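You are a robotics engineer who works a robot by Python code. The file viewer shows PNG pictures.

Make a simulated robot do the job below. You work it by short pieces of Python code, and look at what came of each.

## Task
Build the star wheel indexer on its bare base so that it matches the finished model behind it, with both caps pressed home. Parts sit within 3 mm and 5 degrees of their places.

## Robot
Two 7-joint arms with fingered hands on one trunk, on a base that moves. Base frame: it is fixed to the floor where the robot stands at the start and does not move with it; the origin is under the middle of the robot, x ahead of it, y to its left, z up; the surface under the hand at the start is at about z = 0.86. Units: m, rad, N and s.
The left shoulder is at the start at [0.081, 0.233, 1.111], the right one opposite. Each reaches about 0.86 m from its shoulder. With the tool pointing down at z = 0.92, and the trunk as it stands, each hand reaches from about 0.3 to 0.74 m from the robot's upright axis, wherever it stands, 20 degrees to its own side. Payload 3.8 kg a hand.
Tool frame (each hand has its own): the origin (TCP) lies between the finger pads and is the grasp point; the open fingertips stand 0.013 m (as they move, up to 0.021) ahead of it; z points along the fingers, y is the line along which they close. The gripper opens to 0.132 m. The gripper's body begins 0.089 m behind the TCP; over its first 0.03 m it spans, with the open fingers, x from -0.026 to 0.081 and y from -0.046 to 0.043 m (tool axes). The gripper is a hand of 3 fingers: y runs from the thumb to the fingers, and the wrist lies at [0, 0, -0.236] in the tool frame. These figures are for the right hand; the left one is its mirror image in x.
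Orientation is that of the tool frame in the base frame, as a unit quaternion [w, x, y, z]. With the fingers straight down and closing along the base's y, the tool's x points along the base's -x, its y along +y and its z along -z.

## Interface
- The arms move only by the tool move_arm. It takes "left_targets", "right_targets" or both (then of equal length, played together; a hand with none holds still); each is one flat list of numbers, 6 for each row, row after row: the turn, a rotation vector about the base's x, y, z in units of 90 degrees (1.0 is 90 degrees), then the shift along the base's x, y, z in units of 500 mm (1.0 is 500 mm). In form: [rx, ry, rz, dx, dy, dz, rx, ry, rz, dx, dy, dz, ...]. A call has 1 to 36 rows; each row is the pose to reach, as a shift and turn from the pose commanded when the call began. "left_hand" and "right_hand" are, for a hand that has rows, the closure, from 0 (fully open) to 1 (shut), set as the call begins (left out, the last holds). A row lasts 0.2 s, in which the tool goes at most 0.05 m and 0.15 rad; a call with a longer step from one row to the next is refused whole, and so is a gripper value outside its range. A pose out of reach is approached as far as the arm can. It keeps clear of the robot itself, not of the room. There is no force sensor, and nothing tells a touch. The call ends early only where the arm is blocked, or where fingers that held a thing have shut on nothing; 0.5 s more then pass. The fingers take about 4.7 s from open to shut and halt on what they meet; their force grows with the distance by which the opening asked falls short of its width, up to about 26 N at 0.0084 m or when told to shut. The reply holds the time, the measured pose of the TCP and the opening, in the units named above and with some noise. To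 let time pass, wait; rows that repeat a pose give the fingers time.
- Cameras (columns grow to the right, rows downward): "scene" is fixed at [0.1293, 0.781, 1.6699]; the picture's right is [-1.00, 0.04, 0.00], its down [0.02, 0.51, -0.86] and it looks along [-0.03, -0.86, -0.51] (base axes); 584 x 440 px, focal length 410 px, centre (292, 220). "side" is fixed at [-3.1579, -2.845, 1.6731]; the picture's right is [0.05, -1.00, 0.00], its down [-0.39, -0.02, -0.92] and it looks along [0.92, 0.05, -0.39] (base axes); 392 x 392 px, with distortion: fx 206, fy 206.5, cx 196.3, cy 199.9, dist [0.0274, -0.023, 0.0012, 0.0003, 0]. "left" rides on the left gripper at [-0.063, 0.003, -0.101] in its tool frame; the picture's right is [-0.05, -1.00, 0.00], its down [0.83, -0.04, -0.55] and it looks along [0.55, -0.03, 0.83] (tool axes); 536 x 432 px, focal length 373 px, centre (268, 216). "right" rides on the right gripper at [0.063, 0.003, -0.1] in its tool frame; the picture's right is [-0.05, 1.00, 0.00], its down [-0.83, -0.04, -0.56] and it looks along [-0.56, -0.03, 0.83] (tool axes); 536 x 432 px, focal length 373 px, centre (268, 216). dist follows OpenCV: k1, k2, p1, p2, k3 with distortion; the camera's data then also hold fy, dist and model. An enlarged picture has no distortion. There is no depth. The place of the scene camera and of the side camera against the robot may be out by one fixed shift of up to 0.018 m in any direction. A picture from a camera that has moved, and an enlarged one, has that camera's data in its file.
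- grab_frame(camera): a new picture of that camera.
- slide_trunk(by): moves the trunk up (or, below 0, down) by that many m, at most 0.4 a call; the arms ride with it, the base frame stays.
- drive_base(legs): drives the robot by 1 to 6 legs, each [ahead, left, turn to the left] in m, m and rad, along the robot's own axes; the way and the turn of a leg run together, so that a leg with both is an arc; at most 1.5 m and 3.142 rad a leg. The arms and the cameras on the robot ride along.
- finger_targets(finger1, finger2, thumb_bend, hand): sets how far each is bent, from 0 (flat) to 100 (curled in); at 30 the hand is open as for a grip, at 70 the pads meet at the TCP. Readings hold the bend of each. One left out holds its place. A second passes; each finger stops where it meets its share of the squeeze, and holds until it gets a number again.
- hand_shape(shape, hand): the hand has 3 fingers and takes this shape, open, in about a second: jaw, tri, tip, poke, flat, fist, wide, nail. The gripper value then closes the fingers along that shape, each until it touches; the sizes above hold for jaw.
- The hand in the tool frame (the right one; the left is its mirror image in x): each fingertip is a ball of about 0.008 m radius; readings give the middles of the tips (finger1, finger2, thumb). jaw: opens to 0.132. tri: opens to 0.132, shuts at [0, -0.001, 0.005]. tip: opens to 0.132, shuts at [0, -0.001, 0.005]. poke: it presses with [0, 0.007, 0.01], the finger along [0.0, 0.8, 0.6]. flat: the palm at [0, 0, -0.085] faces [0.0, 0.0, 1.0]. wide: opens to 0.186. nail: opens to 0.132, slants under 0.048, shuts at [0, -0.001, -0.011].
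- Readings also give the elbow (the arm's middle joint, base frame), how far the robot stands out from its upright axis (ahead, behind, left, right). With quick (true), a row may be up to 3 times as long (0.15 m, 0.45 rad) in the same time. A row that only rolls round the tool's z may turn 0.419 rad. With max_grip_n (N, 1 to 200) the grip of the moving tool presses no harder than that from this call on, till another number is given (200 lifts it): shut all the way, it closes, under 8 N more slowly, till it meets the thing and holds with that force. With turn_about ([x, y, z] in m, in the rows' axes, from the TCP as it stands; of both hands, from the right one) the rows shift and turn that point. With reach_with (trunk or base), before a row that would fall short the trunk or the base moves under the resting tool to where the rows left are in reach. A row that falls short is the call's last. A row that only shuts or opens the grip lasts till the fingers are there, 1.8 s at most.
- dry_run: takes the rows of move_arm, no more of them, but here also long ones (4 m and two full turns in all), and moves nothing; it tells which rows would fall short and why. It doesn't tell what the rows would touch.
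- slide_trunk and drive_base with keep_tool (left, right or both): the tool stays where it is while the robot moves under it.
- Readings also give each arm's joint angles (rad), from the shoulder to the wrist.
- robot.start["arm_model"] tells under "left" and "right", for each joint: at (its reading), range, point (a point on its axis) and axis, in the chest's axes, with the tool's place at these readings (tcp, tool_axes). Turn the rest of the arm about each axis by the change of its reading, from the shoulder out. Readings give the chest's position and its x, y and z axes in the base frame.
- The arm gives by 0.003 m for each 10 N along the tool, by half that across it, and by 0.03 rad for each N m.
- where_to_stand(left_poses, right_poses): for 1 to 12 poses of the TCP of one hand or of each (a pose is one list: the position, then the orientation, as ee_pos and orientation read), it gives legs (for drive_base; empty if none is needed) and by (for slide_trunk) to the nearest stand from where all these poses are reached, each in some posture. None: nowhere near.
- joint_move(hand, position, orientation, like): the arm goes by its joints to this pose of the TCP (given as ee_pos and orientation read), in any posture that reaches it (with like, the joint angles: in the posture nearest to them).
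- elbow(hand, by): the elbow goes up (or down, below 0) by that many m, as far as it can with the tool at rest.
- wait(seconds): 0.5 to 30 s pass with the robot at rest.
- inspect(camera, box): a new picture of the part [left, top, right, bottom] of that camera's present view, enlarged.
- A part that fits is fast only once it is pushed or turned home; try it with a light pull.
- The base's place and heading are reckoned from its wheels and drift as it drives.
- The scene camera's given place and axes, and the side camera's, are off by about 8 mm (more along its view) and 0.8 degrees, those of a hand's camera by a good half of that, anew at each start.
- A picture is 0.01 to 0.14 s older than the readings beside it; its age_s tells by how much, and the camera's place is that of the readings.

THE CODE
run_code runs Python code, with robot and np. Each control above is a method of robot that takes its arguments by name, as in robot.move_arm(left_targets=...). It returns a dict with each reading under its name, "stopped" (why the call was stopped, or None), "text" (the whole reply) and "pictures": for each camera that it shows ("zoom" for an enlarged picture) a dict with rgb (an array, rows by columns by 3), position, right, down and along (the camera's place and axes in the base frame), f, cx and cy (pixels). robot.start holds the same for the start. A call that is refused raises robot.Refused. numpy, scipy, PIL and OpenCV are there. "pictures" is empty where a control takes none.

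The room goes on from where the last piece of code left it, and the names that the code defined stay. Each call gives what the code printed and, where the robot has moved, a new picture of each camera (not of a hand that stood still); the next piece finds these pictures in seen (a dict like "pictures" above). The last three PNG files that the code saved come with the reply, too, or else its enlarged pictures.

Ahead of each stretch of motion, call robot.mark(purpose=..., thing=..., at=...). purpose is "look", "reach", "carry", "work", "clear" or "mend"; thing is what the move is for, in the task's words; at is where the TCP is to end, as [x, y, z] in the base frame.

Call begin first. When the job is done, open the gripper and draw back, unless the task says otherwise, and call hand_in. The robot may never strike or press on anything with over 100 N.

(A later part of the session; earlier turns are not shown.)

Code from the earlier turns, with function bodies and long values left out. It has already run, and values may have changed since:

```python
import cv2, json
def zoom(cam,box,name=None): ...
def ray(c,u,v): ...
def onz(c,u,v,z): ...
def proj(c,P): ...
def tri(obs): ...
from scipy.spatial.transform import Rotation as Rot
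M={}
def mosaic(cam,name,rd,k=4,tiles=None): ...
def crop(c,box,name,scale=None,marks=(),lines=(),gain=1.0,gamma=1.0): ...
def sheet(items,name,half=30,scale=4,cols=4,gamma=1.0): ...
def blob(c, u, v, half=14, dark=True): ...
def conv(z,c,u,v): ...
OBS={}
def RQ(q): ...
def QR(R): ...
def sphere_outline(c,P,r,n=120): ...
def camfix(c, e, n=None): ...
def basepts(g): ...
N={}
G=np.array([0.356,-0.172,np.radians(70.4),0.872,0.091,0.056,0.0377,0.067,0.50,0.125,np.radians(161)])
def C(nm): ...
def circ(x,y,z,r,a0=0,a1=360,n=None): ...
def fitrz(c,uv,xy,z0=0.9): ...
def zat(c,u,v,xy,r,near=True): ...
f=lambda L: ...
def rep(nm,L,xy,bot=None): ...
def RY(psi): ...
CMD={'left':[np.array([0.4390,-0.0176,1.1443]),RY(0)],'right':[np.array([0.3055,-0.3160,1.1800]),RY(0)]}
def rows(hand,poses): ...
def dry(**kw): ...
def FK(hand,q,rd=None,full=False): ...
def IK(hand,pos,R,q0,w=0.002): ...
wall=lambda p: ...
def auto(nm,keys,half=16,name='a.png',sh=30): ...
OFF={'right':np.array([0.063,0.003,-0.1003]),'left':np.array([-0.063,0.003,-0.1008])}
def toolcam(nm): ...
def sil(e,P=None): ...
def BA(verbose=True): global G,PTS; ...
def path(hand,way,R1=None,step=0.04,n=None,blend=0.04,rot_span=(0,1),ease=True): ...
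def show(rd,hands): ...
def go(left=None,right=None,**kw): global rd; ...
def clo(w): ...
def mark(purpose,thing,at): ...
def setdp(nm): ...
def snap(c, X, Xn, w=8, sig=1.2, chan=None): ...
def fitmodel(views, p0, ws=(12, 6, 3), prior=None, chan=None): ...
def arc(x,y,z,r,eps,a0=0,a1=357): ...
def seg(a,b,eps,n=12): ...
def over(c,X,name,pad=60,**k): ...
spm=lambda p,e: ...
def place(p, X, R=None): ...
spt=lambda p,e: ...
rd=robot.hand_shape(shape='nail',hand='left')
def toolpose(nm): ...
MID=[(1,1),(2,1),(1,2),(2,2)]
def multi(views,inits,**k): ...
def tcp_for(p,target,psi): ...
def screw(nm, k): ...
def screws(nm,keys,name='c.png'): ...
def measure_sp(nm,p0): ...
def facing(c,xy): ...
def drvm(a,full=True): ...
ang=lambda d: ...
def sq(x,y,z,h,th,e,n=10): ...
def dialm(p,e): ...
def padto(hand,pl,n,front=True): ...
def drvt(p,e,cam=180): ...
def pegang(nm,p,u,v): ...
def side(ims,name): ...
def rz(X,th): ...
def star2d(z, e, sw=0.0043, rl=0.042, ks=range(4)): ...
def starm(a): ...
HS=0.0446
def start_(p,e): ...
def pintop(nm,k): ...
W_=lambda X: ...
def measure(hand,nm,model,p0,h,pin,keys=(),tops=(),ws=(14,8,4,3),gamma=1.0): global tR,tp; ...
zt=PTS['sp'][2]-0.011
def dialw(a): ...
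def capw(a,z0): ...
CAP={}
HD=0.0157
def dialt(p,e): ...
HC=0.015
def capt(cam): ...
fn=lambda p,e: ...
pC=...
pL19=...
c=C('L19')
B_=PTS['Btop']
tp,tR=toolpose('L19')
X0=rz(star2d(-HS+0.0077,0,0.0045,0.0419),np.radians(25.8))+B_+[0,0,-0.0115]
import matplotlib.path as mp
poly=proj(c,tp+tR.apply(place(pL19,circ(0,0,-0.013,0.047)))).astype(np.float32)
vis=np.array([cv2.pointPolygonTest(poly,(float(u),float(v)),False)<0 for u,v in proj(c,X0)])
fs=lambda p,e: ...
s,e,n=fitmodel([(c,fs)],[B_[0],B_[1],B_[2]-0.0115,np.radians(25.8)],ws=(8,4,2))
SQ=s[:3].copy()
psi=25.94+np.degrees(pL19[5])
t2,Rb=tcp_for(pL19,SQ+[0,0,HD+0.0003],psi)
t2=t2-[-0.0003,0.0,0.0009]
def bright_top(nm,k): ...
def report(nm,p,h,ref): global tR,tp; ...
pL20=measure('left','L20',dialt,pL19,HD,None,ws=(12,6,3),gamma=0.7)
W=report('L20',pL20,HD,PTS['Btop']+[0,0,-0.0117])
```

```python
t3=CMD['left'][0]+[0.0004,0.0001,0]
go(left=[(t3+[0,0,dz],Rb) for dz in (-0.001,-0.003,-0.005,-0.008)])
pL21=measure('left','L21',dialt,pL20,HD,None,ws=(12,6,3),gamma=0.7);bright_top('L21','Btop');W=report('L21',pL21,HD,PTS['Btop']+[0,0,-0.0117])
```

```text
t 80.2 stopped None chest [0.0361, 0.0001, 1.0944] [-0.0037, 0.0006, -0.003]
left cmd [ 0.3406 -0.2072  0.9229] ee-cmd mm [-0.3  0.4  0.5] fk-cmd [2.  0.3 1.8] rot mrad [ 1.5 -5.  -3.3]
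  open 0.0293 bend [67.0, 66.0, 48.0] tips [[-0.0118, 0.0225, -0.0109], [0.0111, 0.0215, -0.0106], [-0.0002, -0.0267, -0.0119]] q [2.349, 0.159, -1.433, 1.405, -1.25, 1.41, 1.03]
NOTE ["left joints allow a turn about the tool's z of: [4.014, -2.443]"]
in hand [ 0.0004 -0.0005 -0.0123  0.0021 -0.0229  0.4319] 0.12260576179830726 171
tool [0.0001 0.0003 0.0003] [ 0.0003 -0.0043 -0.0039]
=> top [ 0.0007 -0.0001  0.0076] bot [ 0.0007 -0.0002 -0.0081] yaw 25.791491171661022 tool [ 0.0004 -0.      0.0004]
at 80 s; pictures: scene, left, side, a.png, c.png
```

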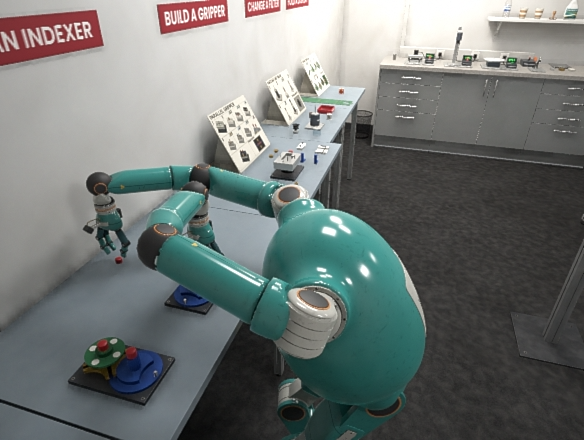

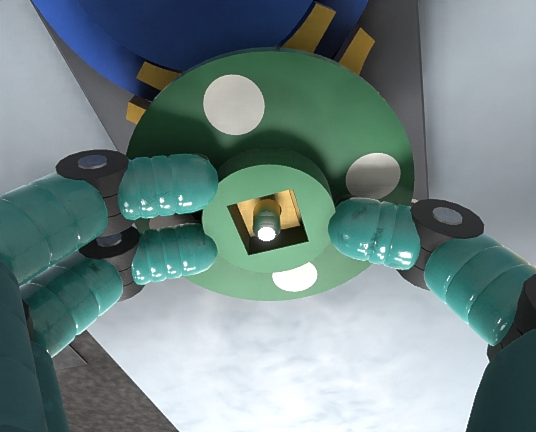

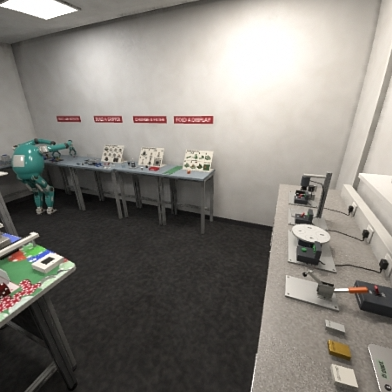

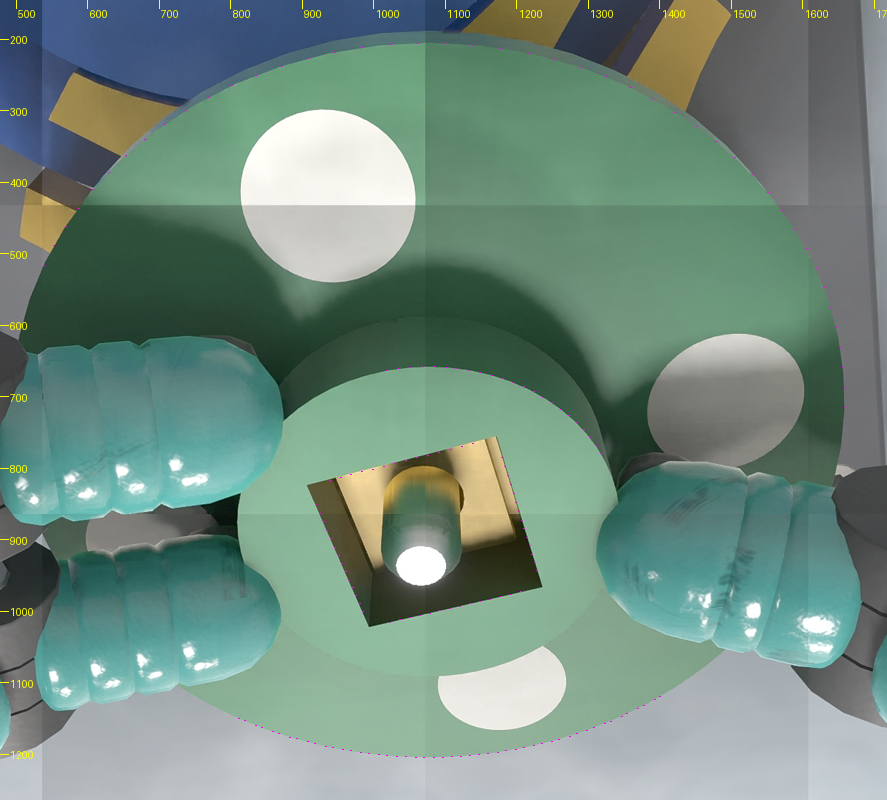

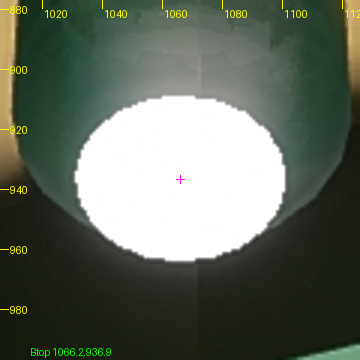

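```python
go(left=path('left',[CMD['left'][0]+[-0.0003,0,-0.0083]],n=3))
pL22=measure('left','L22',dialt,pL21,HD,None,ws=(12,6,3),gamma=0.7);bright_top('L22','Btop');W=report('L22',pL22,HD,np.array([*PTS['Btop'][:2],G[3]]))
um=np.array([np.cos(G[10]),np.sin(G[10])]); mD=G[8:10]+G[6]*um; mS=G[8:10]-G[6]*um
def dm(xy,a): return lambda p,e:np.vstack([arc(*xy,p[0]-0.0109,0.044,e),arc(*xy,p[0],0.0191,e,a-70,a+70)])
for n_ in ('L13','S2'):
    print('model dial top',n_,fitmodel([(C(n_),dm(mS,facing(C(n_),mS)))],[G[3]+0.0555],ws=(5,3,2))[0]-G[3])
def cm(a): return lambda p,e:np.vstack([arc(p[0],p[1],p[2]-HC,0.011,e,a-60,a+60),arc(p[0],p[1],p[2]-0.0007,0.0107,e,a+110,a+250)])
ims=[]
for xy,ns in ((mS,('L13','S2')),(mD,('L13','S2','L0'))):
    vs=[(C(n_),cm(facing(C(n_),xy))) for n_ in ns]
    p,e,n=fitmodel(vs,[*xy,G[3]+0.0715],ws=(6,3,2),chan=[1,-.5,-.5]);print('model cap',p-[*xy,G[3]],e,n)
    ims+=[over(c,fn(p,0),None,pad=20,scale=400/(np.ptp(proj(c,fn(p,0)),axis=0).max()+40)) for c,fn in vs[:2]]
side(ims,'b.png')
```

```text
t 81.2 stopped None chest [0.0362, 0.0001, 1.0944] [-0.0037, 0.0006, -0.003]
left cmd [ 0.3403 -0.2072  0.9146] ee-cmd mm [0.5 0.2 1.9] fk-cmd [ 0.9 -0.2  2.7] rot mrad [ 1.5 -5.  -3.3]
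  open 0.0293 bend [67.0, 66.0, 48.0] tips [[-0.0118, 0.0225, -0.0109], [0.0111, 0.0215, -0.0106], [-0.0002, -0.0267, -0.0119]] q [2.34, 0.152, -1.442, 1.408, -1.258, 1.4, 1.037]
NOTE ["left joints allow a turn about the tool's z of: [4.014, -2.443]"]
in hand [ 0.0003 -0.0006 -0.0124  0.0075 -0.0341  0.4283] 0.3832766608392375 166
tool [ 0.0003 -0.      0.0012] [-0.0007 -0.0064 -0.0024]
=> top [ 0.     -0.0007  0.0558] bot [ 0.0001 -0.0007  0.0401] yaw 26.078328449982386 tool [-0.0002 -0.0005  0.0018]
model dial top L13 [0.0562]
model dial top S2 [0.0559]
model cap [-0.      0.      0.0723] 0.5004666752961224 162
model cap [-0.     -0.      0.0721] 0.5396777668715542 238
at 81 s; pictures: scene, left, side, a.png, c.png, b.png
```

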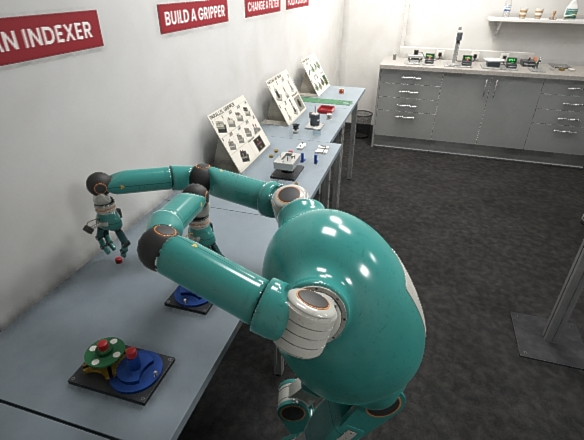

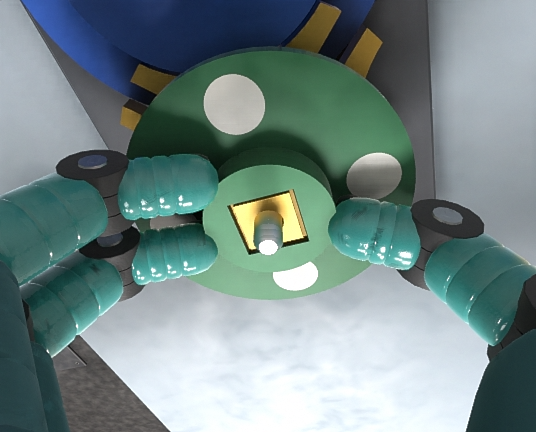

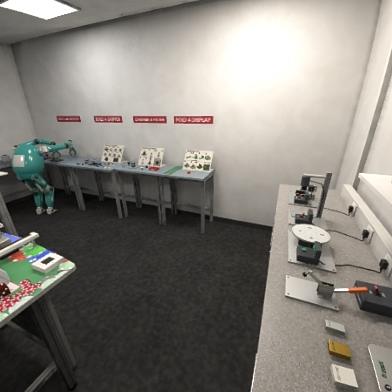

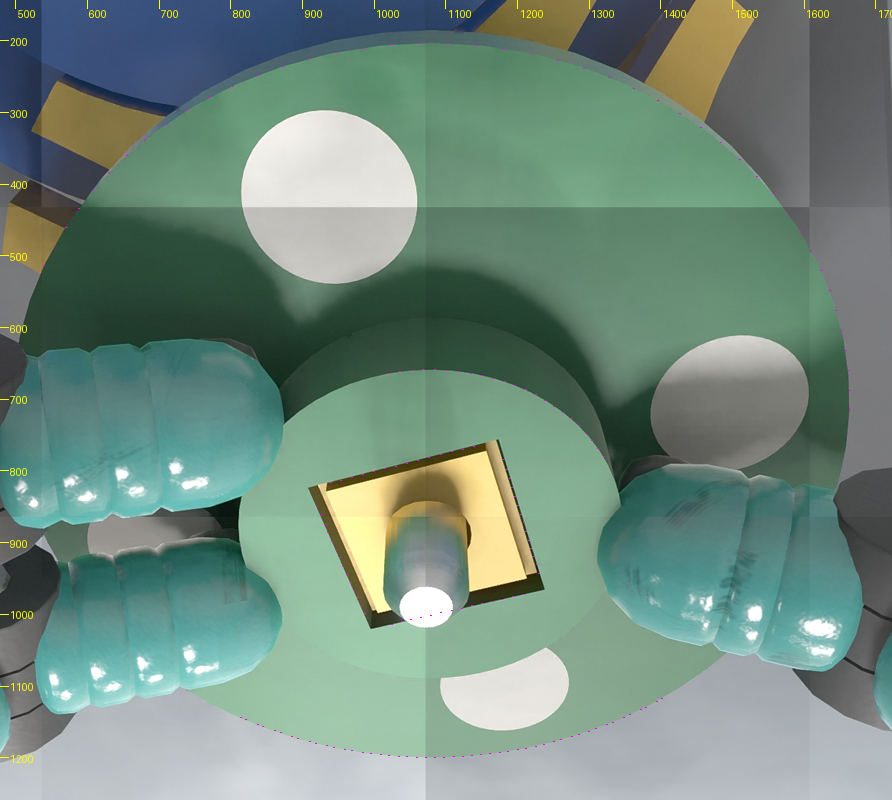

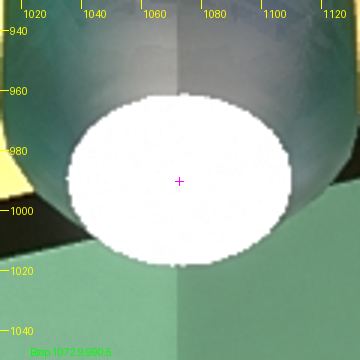

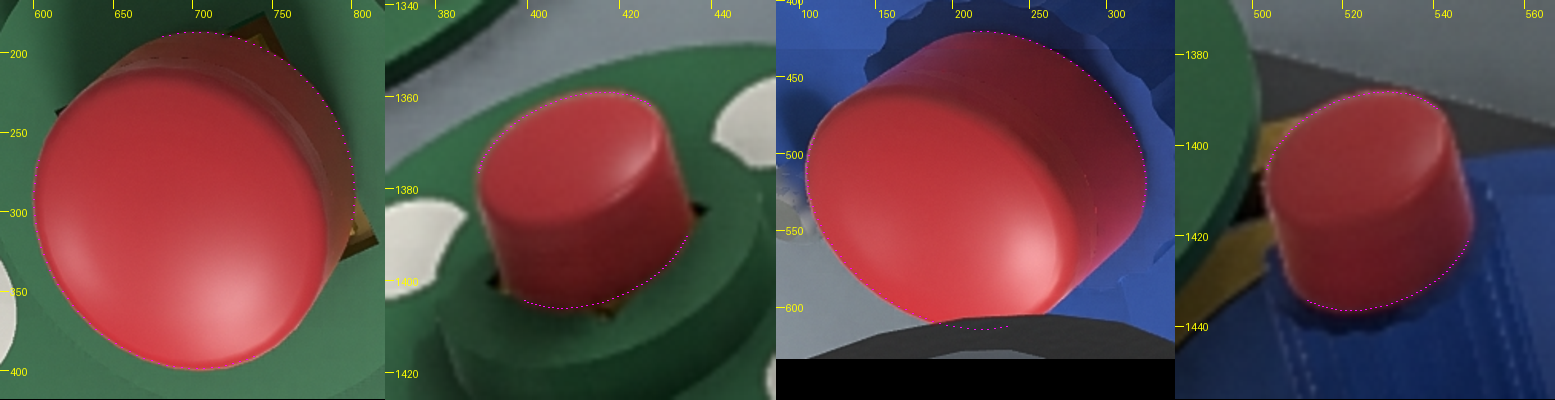

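```python
cur,Rc=CMD['left']
Rl=RY(-25); gl=np.array([*CAP['cap1'][:2],0.0])-Rl.apply([-0.0005,0,0])-[-0.0005,0.0003,0]; gl[2]=0.893
pl=path('left',[[*cur[:2],0.975],[*gl[:2],0.975],gl],Rl,step=0.03,blend=[0.02,0.025],rot_span=(0.16,0.72))
t=dry(left=pl+[([*gl[:2],0.859],Rl),([*gl[:2],0.97],Rl),([*B_[:2],0.97],RY(-60)),([*B_[:2],0.92],RY(-60))]);print(len(pl),t)
if t.startswith('every'):
    mark('clear','dial',[*cur[:2],0.96]); go(left=[(cur,Rc)],left_hand=clo(0.042))
    mark('reach','cap',[*gl[:2],0.86]); go(left=pl,left_hand=clo(0.038))
```

```text
22 every row is in reach
left fingertips at the last pose, as now bent (base frame): [[0.366, -0.207, 0.932], [0.353, -0.186, 0.931], [0.318, -0.22, 0.933]]
t 82.4 stopped None chest [0.0362, 0.0, 1.0944] [-0.0037, 0.0006, -0.003]
left cmd [ 0.3403 -0.2072  0.9146] ee-cmd mm [0.5 0.  1.9] fk-cmd [ 0.9 -0.3  2.7] rot mrad [-1.1 -4.1 -1.4]
  open 0.0407 bend [61.0, 61.0, 43.0] tips [[-0.0123, 0.029, -0.0106], [0.013, 0.0298, -0.0101], [-0.0007, -0.0312, -0.0113]] q [2.34, 0.152, -1.442, 1.408, -1.258, 1.4, 1.037]
NOTE ["left joints allow a turn about the tool's z of: [4.014, -2.443]"]
t 87.1 stopped None chest [0.0361, 0.0007, 1.0925] [-0.0037, 0.0006, -0.003]
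left cmd [ 0.2276 -0.189   0.893 ] ee-cmd mm [-0.5  1.4 -0.4] fk-cmd [-0.7  1.3 -2.3] rot mrad [-0.4 -2.   0.7]
  open 0.0368 bend [63.0, 63.0, 45.0] tips [[-0.0118, 0.026, -0.0116], [0.0123, 0.0275, -0.0108], [0.0003, -0.0275, -0.012]] q [2.29, 0.079, -1.36, 1.737, -1.396, 1.422, 0.124]
NOTE ["left joints allow a turn about the tool's z of: [3.142, -3.316]"]
at 87 s; pictures: scene, left, side
```

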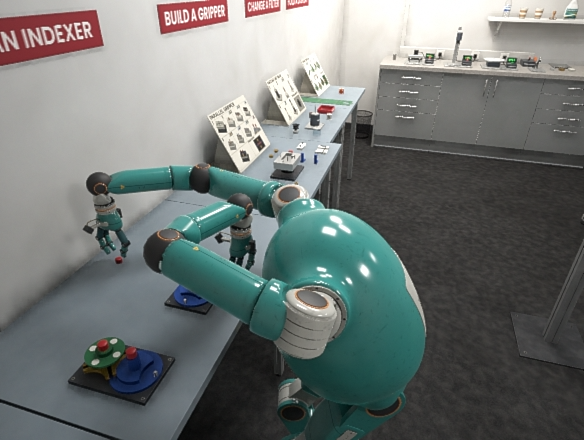

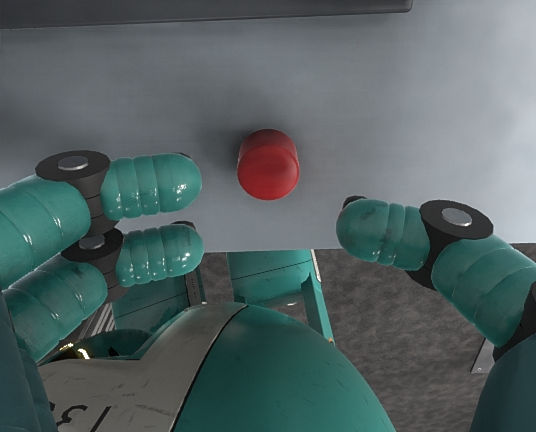

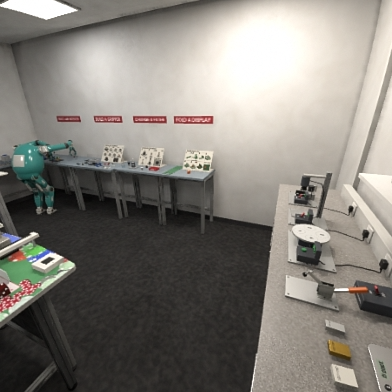

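```python
mosaic('left','L23',rd,tiles=MID);setdp('L23')
RED=[1,-.5,-.5]
def capfree(cam): return lambda p,e:place([*p[:3],0,0],np.vstack([arc(0,0,-HC,0.011,e,cam-75,cam+75),arc(0,0,-0.0007,0.0107,e,cam+100,cam+260)]))
tc=toolcam('L23');p,e,n=fitmodel([(tc,capfree(0))],[-0.0005,-0.0005,0.0168],ws=(20,10,5,3),chan=RED);print(p,e,n)
over(tc,capfree(0)(p,0),'b.png')
if e<0.5 and abs(p[2]-0.0168)<0.002:
    gl=CMD['left'][0]+Rl.apply([(p[0]+0.0004)*0.6,(p[1]+0.0002)*0.6,p[2]+HC+0.0007])
    mark('reach','cap',gl)
    go(left=path('left',[gl],step=0.010))
    go(left=[(gl,Rl)],left_hand=1.0,max_grip_n=10)
    mosaic('left','L24',rd,tiles=MID);setdp('L24');crop(M['L24'],[750,550,1400,1200],'a.png',gamma=0.8)
```

```text
[-0.0009 -0.0003  0.0156] 0.015376167121742515 103
t 88.5 stopped None chest [0.0361, 0.0007, 1.0925] [-0.0037, 0.0006, -0.003]
left cmd [ 0.2278 -0.1891  0.8617] ee-cmd mm [-1.1 -0.1  0.8] fk-cmd [-0.5  0.8 -0.4] rot mrad [-0.4 -2.   0.7]
  open 0.0368 bend [63.0, 63.0, 45.0] tips [[-0.0118, 0.026, -0.0116], [0.0123, 0.0275, -0.0108], [0.0003, -0.0275, -0.012]] q [2.25, 0.056, -1.415, 1.737, -1.45, 1.382, 0.136]
NOTE ["left joints allow a turn about the tool's z of: [3.142, -3.316]"]
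t 90.4 stopped None chest [0.0361, 0.0007, 1.0925] [-0.0037, 0.0006, -0.003]
left cmd [ 0.2278 -0.1891  0.8617] ee-cmd mm [-0.9  0.   1. ] fk-cmd [ 0.4  0.9 -0.2] rot mrad [-0.4 -2.   0.7]
  open 0.0121 bend [72.0, 73.0, 54.0] tips [[-0.012, 0.0131, -0.0107], [0.0118, 0.0117, -0.0103], [-0.0002, -0.0171, -0.0131]] q [2.25, 0.058, -1.415, 1.737, -1.45, 1.382, 0.136]
NOTE ["left joints allow a turn about the tool's z of: [3.142, -3.316]"]
at 90 s; pictures: scene, left, side, b.png, a.png
```

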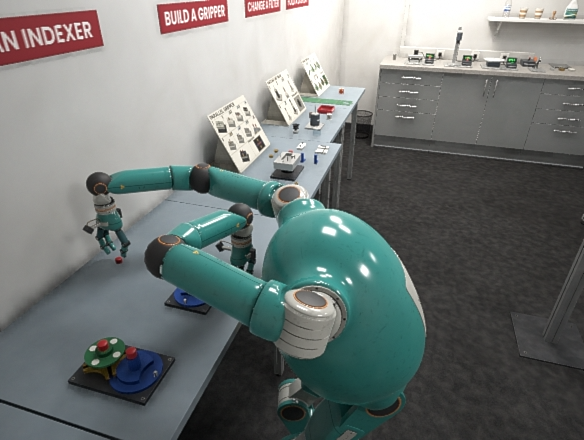

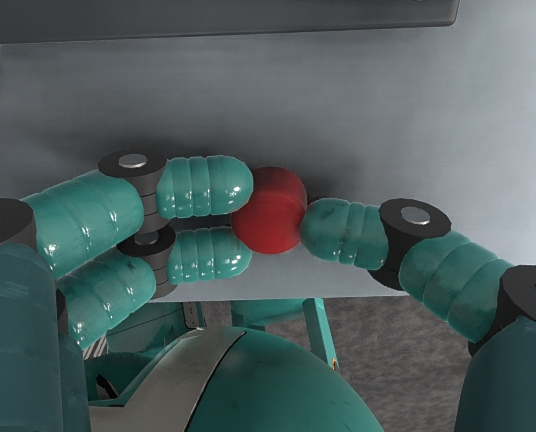

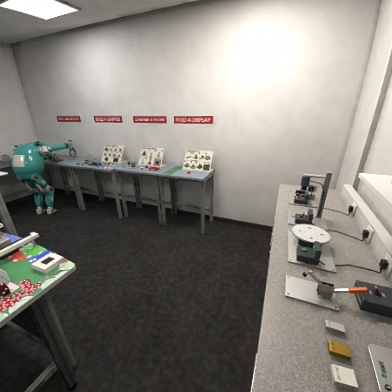

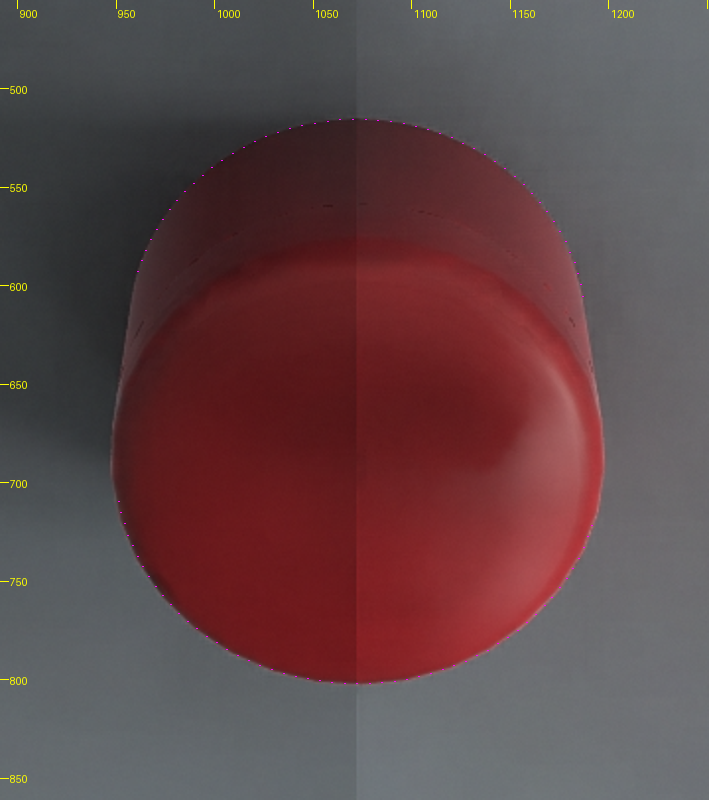

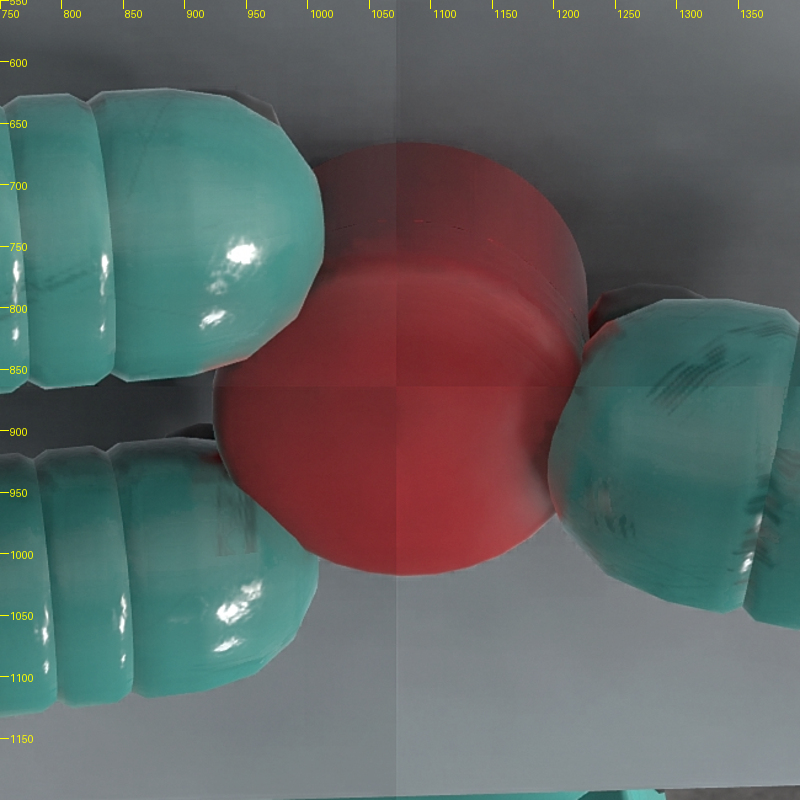

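```python
def capL(p,e):
    q=list(p[:5])+[0]
    return place(q,np.vstack([arc(0,0,-HC,0.011,e,-80,22),arc(0,0,-HC,0.011,e,-78.5,20.5),arc(0,0,-0.0007,0.0107,e,150,232),arc(0,0,-0.0007,0.0107,e,151.5,230.5),arc(0,0,-0.0014,0.011,e,86,98)]))
tc=toolcam('L24');pL24,e,n=multi([(tc,capL)],[[-0.001,-0.0004,z,a,0] for z in (-0.015,-0.0157) for a in (0,0.05)],ws=(14,8,4,3),chan=RED);print(pL24,e,n)
over(tc,capL(pL24,0),'a.png')
```

```text
[-0.0016 -0.0005 -0.0151  0.0469  0.0626] 0.02325111216817312 126
at 90 s; pictures: a.png
```

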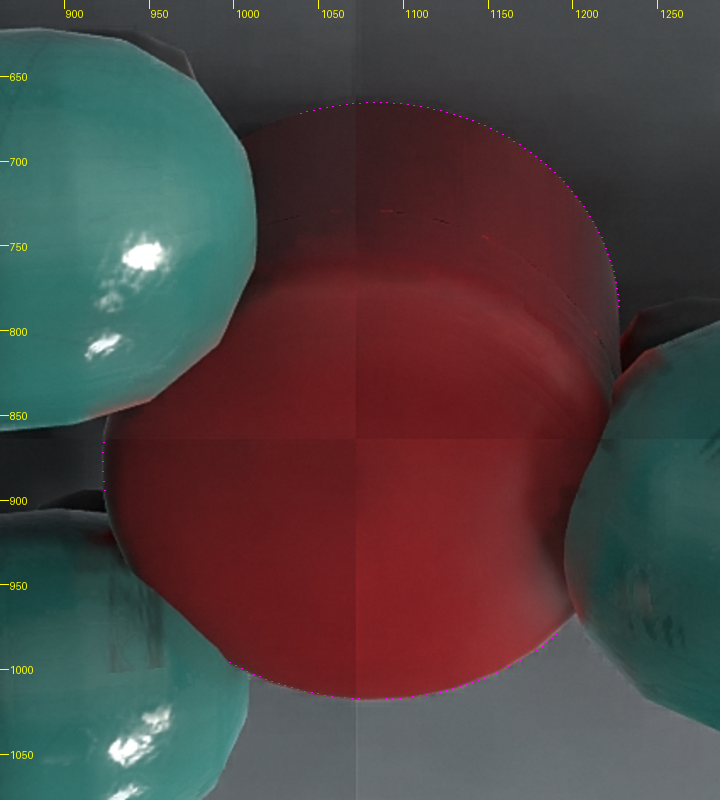

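```python
def rim(cam_local,r,rho,e,a0,a1):
    a=np.radians(np.linspace(a0,a1,max(6,int((a1-a0)/2)))+0.1*e); u=np.stack([np.cos(a),np.sin(a),0*a],1)
    v=cam_local-u*r; ph=np.clip(np.arctan2(-(v*u).sum(1),v[:,2]),0,np.pi/2)
    return u*(r-rho+rho*np.cos(ph))[:,None]+np.outer(rho*np.sin(ph)-rho,[0,0,1])
N.setdefault('L23',np.concatenate([M['L23']['dp'],np.zeros(3)]));N.setdefault('R14',np.concatenate([M['R14']['dp'],np.zeros(3)]))
tp,tR=toolpose('L23');x1=tp+tR.apply([-0.0009,-0.0003,0.0156]);tp,tR=toolpose('R14');x2=tp+tR.apply(pC[:3])
V=[('L23',x1),('R14',x2),('L13',np.array([*mS,G[3]+.0722])),('L0',np.array([*mD,G[3]+.0722])),('L0',np.array([*CAP['cap1'][:2],zt+.015])),('L13',np.array([*CAP['cap1'][:2],zt+.015]))]
def mk(i,c,x):
    a=facing(c,x)
    def fn(p,e):
        o=p[2+3*i:5+3*i]
        return np.vstack([arc(0,0,-p[0],0.011,e,a-75,a+75),rim(c['position']-o,0.011,p[1],e,a+95,a+265)])+o
    return fn
vs=[(C(n_),mk(i,C(n_),x)) for i,(n_,x) in enumerate(V)]
p0=np.concatenate([[0.015,0.0015]]+[x for _,x in V])
pS,e,n=fitmodel(vs,p0,ws=(5,3,2),chan=RED,prior=lambda p:(p[2:]-p0[2:])/0.001);print(pS[:2],(pS-p0)[2:].reshape(-1,3),e,n)
HC,RHO=pS[:2]
def capm(hand,arcs_b,arcs_t):
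    def fn(p,e):
        q=list(p[:5])+[0];Q=Rot.from_rotvec([p[3],p[4],0]); cl=Q.inv().apply(OFF[hand]-p[:3])*[-1,1,-1]
        return place(q,np.vstack([circ(0,0,-HC,0.011,a+0.1*e,b+0.1*e,n=int((b-a)/2)) for a,b in arcs_b]+[rim(cl,0.011,RHO,e,a,b) for a,b in arcs_t]))
    return fn
capL=capm('left',[(-80,22)],[(150,232),(86,98)])
print('check on resting cap',fitmodel([(toolcam('L23'),capL)],[-0.0009,-0.0003,0.0156,0,0],ws=(5,3,2),chan=RED))
pL24,e,n=fitmodel([(tc,capL)],pL24,ws=(5,3,2),chan=RED);print(pL24,e,n)
```

```text
[0.016  0.0027] [[-0.0003  0.0001  0.0004]
 [-0.0002 -0.0002  0.0001]
 [ 0.0002 -0.0001  0.0014]
 [ 0.0001 -0.0005  0.0016]
 [-0.0006 -0.0003 -0.0002]
 [-0.0016 -0.0014 -0.0006]] 0.017885650831025186 822
check on resting cap (array([-0.0007, -0.0003,  0.0152,  0.    ,  0.0046]), 0.013906891144534734, 98)
[-0.001  -0.0004 -0.0153  0.0569  0.0383] 0.02950382121535048 98
at 90 s; pictures: none, as the robot has not moved
```

```python
B_=PTS['Btop']
t1,Rb=tcp_for(pL24*[1,1,1,0.8,0.8],B_+[0,0,HC+0.006],-60); t1=t1-[0.0005,0.0005,0.0005]
cur=CMD['left'][0]
pl=path('left',[[*cur[:2],0.972],[*t1[:2],0.972],t1],Rb,step=0.028,blend=[0.03,0.02],rot_span=(0.3,0.9))
t=dry(left=pl+[(t1-[0,0,0.03],Rb)]);print(len(pl),t)
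def mcap(hand,nm,model,p0,keys=(),tops=(),ref='Btop',ws=(16,8,4,3)):
    mosaic(hand,nm,rd);setdp(nm);it=screws(nm,keys)
    if it: BA(False)
    else: N[nm]=np.concatenate([M[nm]['dp'],np.zeros(3)])
    for k in tops: it+=pintop(nm,k);BA(False)
    if it: sheet(it,'c.png',half=50,scale=2,cols=len(it),gamma=0.7)
    tc=toolcam(nm);p,e,n=fitmodel([(tc,model)],p0,ws=ws,chan=RED);print('in hand',p,e,n)
    over(tc,model(p,0),'a.png',pad=120)
    report(nm,p,HC,PTS[ref]);return p
if t.startswith('every'):
    mark('carry','cap',[*t1[:2],t1[2]-0.009]); go(left=pl)
    pL25=mcap('left','L25',capL,pL24,keys=['s++','s--'])
```

```text
12 every row is in reach
left fingertips at the last pose, as now bent (base frame): [[0.357, -0.211, 0.928], [0.344, -0.19, 0.928], [0.325, -0.215, 0.929]]
t 93.1 stopped None chest [0.0362, 0.0007, 1.0925] [-0.0037, 0.0006, -0.003]
left cmd [ 0.3408 -0.2069  0.9458] ee-cmd mm [0.7 0.9 0.5] fk-cmd [ 2.2  1.2 -1.3] rot mrad [ 4.1 -0.9 -0.9]
  open 0.0118 bend [72.0, 73.0, 54.0] tips [[-0.0124, 0.0118, -0.0109], [0.0118, 0.0117, -0.0103], [-0.0002, -0.0166, -0.0118]] q [2.283, 0.126, -1.272, 1.417, -1.422, 1.592, -0.833]
NOTE ["left joints allow a turn about the tool's z of: [2.094, -4.189]"]
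in hand [-0.0008 -0.0005 -0.0149  0.0454  0.0289] 0.00818543598613589 98
=> top [0.0011 0.0004 0.0207] bot [0.0012 0.0004 0.0047] yaw 29.87318075591112 tool [ 0.0018  0.0009 -0.0005]
at 93 s; pictures: scene, left, side, c.png, a.png
```

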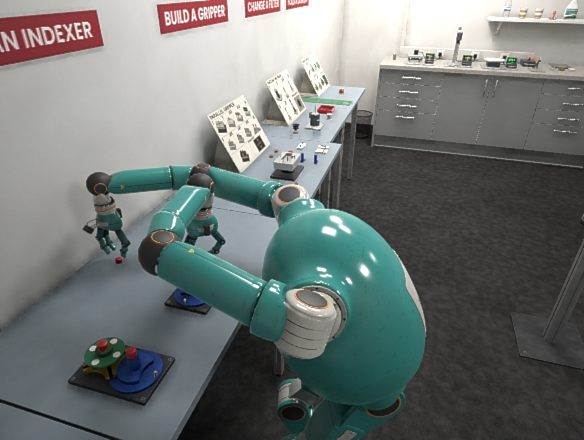

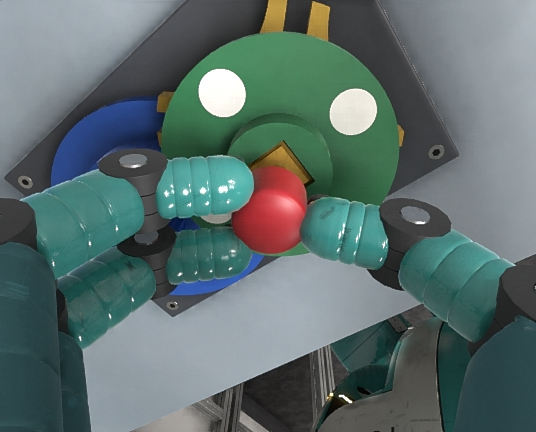

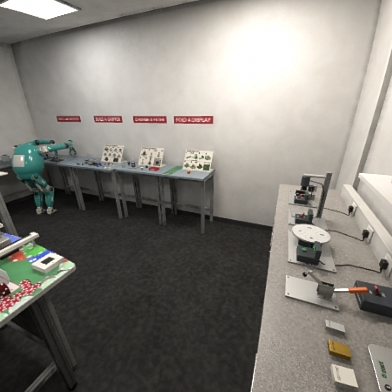

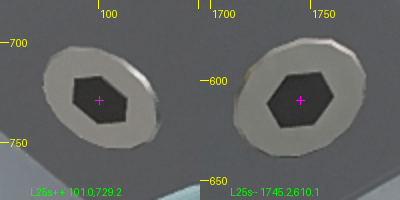

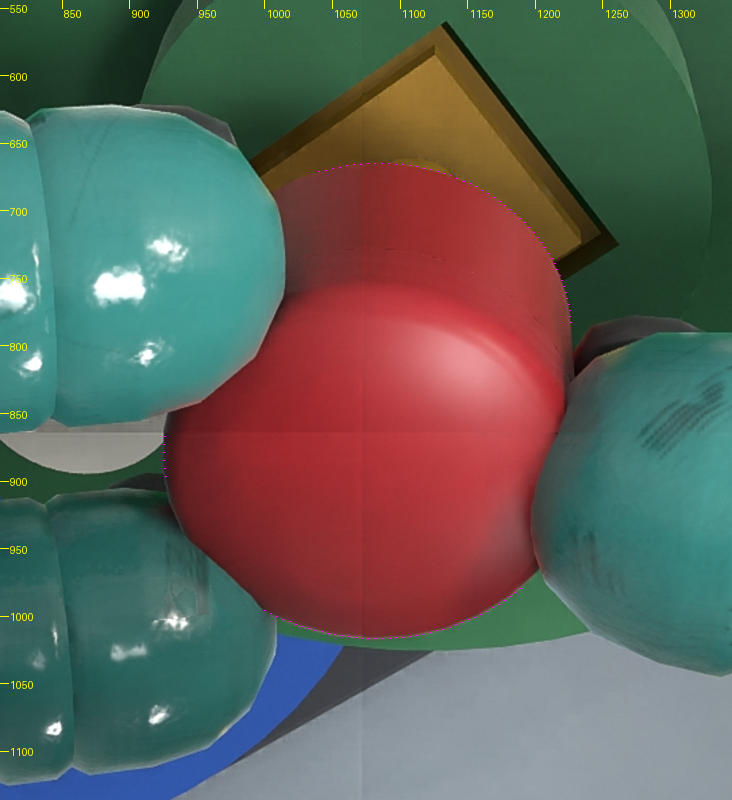

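```python
go(left=path('left',[CMD['left'][0]+[-0.0002,-0.0003,-0.0045]],n=2,ease=False))
pL26=mcap('left','L26',capL,pL25,keys=['s++','s--','s-+'])
```

```text
t 93.8 stopped None chest [0.0361, 0.0007, 1.0925] [-0.0037, 0.0006, -0.003]
left cmd [ 0.3406 -0.2072  0.9413] ee-cmd mm [ 1.8 -0.4  1.7] fk-cmd [ 1.9  1.1 -1. ] rot mrad [ 1.3 -1.6 -1. ]
  open 0.0118 bend [72.0, 73.0, 54.0] tips [[-0.0124, 0.0118, -0.0109], [0.0118, 0.0117, -0.0103], [-0.0002, -0.0166, -0.0118]] q [2.278, 0.122, -1.278, 1.419, -1.428, 1.587, -0.827]
NOTE ["left joints allow a turn about the tool's z of: [2.094, -4.189]"]
in hand [-0.0008 -0.0005 -0.0149  0.0457  0.0286] 0.00958880263292477 98
=> top [ 0.0002 -0.0005  0.017 ] bot [ 0.0002 -0.0005  0.0011] yaw 29.915627029006963 tool [0.0011 0.0003 0.0004]
at 94 s; pictures: scene, left, side, c.png, a.png
```

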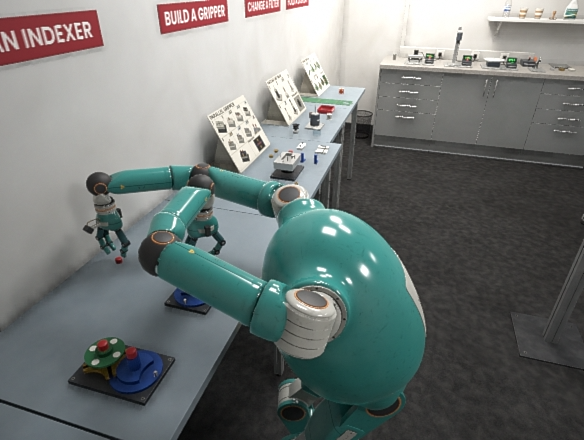

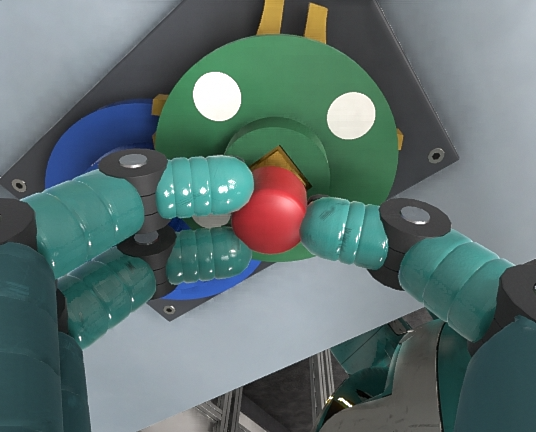

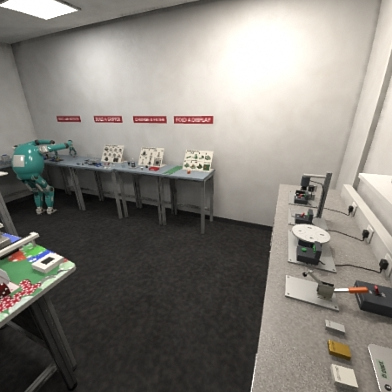

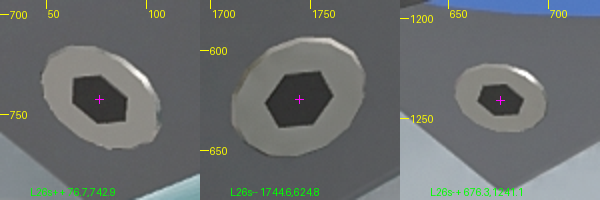

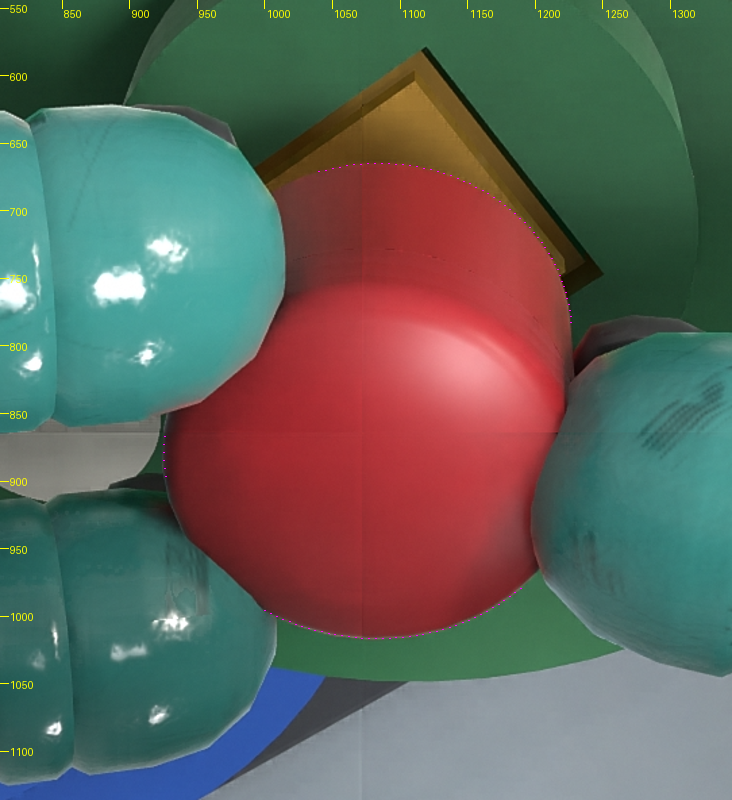

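```python
t3=CMD['left'][0]+[-0.0001,0.0003,0]
mark('work','cap',t3+[0,0,-0.0112])
go(left=[(t3+[0,0,dz],Rb) for dz in (-0.001,-0.003,-0.005,-0.007,-0.009,-0.0112)])
pL27=mcap('left','L27',capL,pL26,keys=['s--','s-+'])
```

```text
t 95.3 stopped None chest [0.0362, 0.0009, 1.0926] [-0.0037, 0.0006, -0.003]
left cmd [ 0.3405 -0.2069  0.9301] ee-cmd mm [ 1.4 -1.5  1.9] fk-cmd [1.1 0.5 1.1] rot mrad [ 0.2 -3.3  1.7]
  open 0.0117 bend [72.0, 73.0, 55.0] tips [[-0.0127, 0.0133, -0.0112], [0.0118, 0.0117, -0.0103], [-0.0002, -0.0166, -0.0118]] q [2.264, 0.119, -1.29, 1.431, -1.443, 1.571, -0.819]
NOTE ["left joints allow a turn about the tool's z of: [2.094, -3.84]"]
in hand [-0.0008 -0.0005 -0.0151  0.0398  0.0196] 0.012182061884031417 97
=> top [-0.0005 -0.0003  0.0072] bot [-0.0003 -0.0003 -0.0088] yaw 29.990536030949862 tool [0.0005 0.0001 0.0015]
at 95 s; pictures: scene, left, side, c.png, a.png
```

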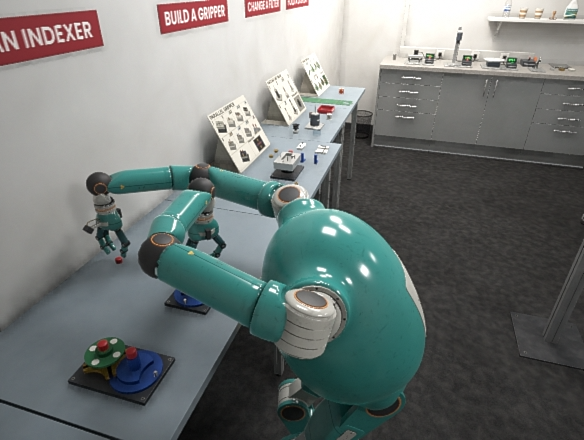

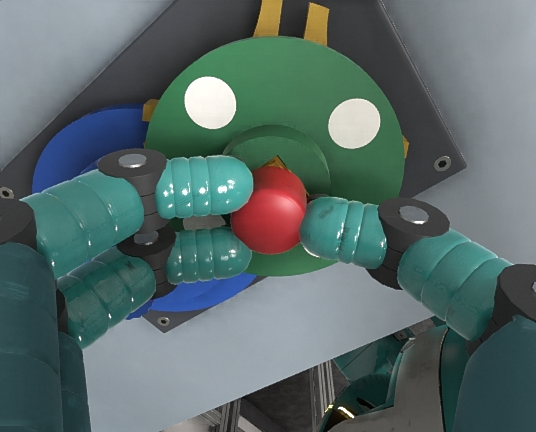

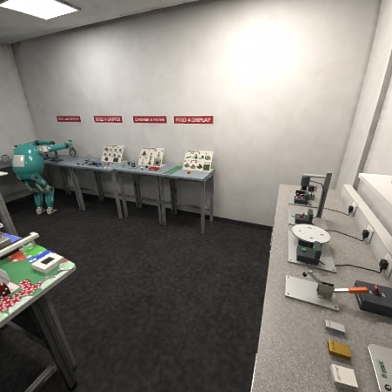

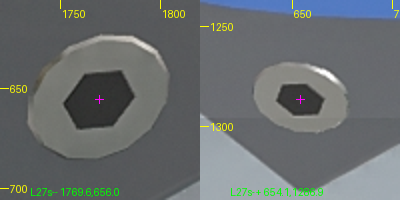

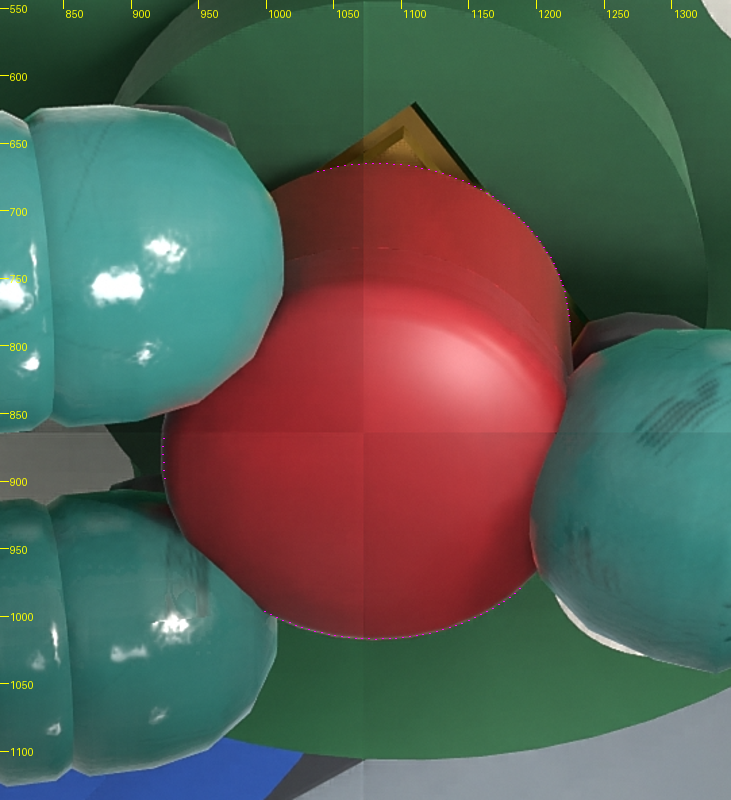

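```python
t4=CMD['left'][0].copy()
mark('work','cap',t4+[0,0,-0.005])
go(left=[(t4+[0.0002,0.0002,dz],Rb) for dz in (-0.0005,-0.0015,-0.003,-0.004,-0.005)],left_hand=1.0,max_grip_n=22)
pL28=mcap('left','L28',capL,pL27,keys=['s--','s-+'])
```

```text
t 96.5 stopped None chest [0.0358, 0.0011, 1.0926] [-0.0037, 0.0006, -0.003]
left cmd [ 0.3407 -0.2067  0.9251] ee-cmd mm [ 0.6 -1.2  5.9] fk-cmd [1.5 0.4 4. ] rot mrad [ 0.2 -3.3  1.7]
  open 0.0118 bend [72.0, 73.0, 55.0] tips [[-0.0127, 0.0133, -0.0112], [0.0118, 0.0117, -0.0103], [-0.0002, -0.0166, -0.0118]] q [2.26, 0.119, -1.293, 1.431, -1.447, 1.567, -0.817]
NOTE ["left joints allow a turn about the tool's z of: [2.094, -3.84]"]
in hand [-0.0011 -0.0003 -0.0157  0.0375  0.0409] 0.03743924394998005 97
=> top [-0.0002 -0.0004  0.0061] bot [-0.0001 -0.0002 -0.0099] yaw 30.012408792178782 tool [ 0.0004 -0.0001  0.0048]
at 97 s; pictures: scene, side, c.png, a.png
```

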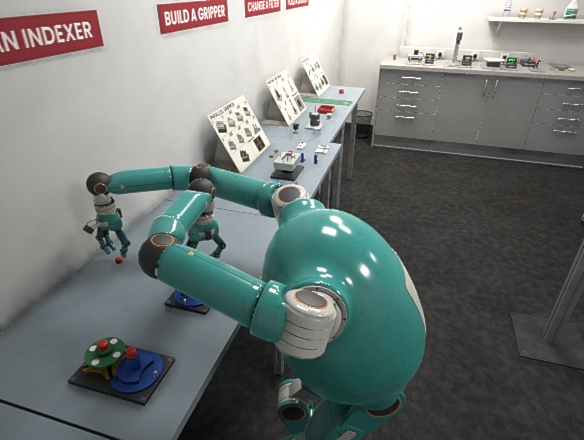

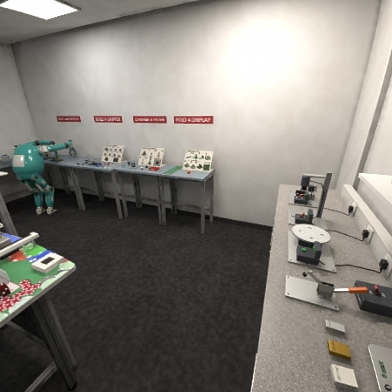

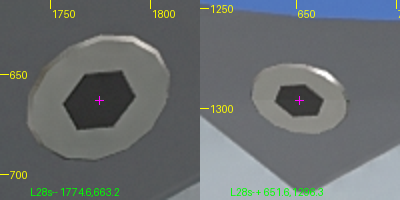

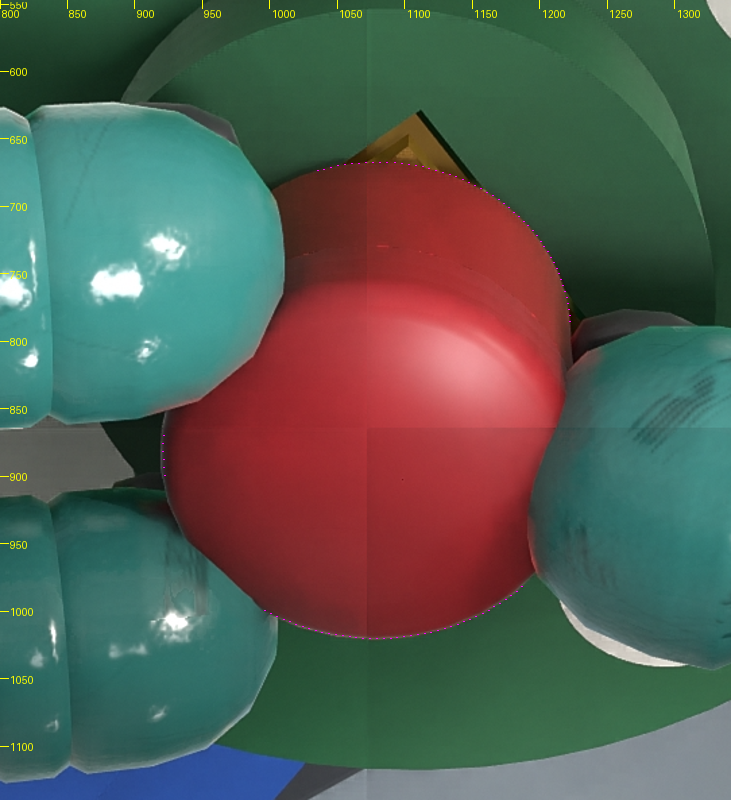

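```python
t5=CMD['left'][0].copy()
mark('work','cap',t5+[0,0,0.0066])
go(left=[(t5+[0,0,dz],Rb) for dz in (0.002,0.004,0.0055,0.0066)],left_hand=1.0,max_grip_n=8)
pL29=mcap('left','L29',capL,pL28,keys=['s--','s-+'])
```

```text
t 97.6 stopped None chest [0.0362, 0.0006, 1.0924] [-0.0037, 0.0006, -0.003]
left cmd [ 0.3407 -0.2067  0.9317] ee-cmd mm [-0.8 -0.3 -0.1] fk-cmd [ 0.9  0.6 -2.4] rot mrad [ 3.1 -2.6 -0.9]
  open 0.0115 bend [72.0, 73.0, 55.0] tips [[-0.0127, 0.0133, -0.0112], [0.0118, 0.0117, -0.0103], [-0.0002, -0.0166, -0.0118]] q [2.262, 0.117, -1.292, 1.428, -1.442, 1.573, -0.82]
NOTE ["left joints allow a turn about the tool's z of: [2.094, -4.189]"]
in hand [-0.001  -0.0003 -0.015   0.0408  0.0345] 0.0352142517489159 97
=> top [-0.0003 -0.0004  0.0062] bot [-0.0002 -0.0003 -0.0098] yaw 29.904421228210957 tool [ 0.0003 -0.0001 -0.001 ]
at 98 s; pictures: scene, side, c.png, a.png
```

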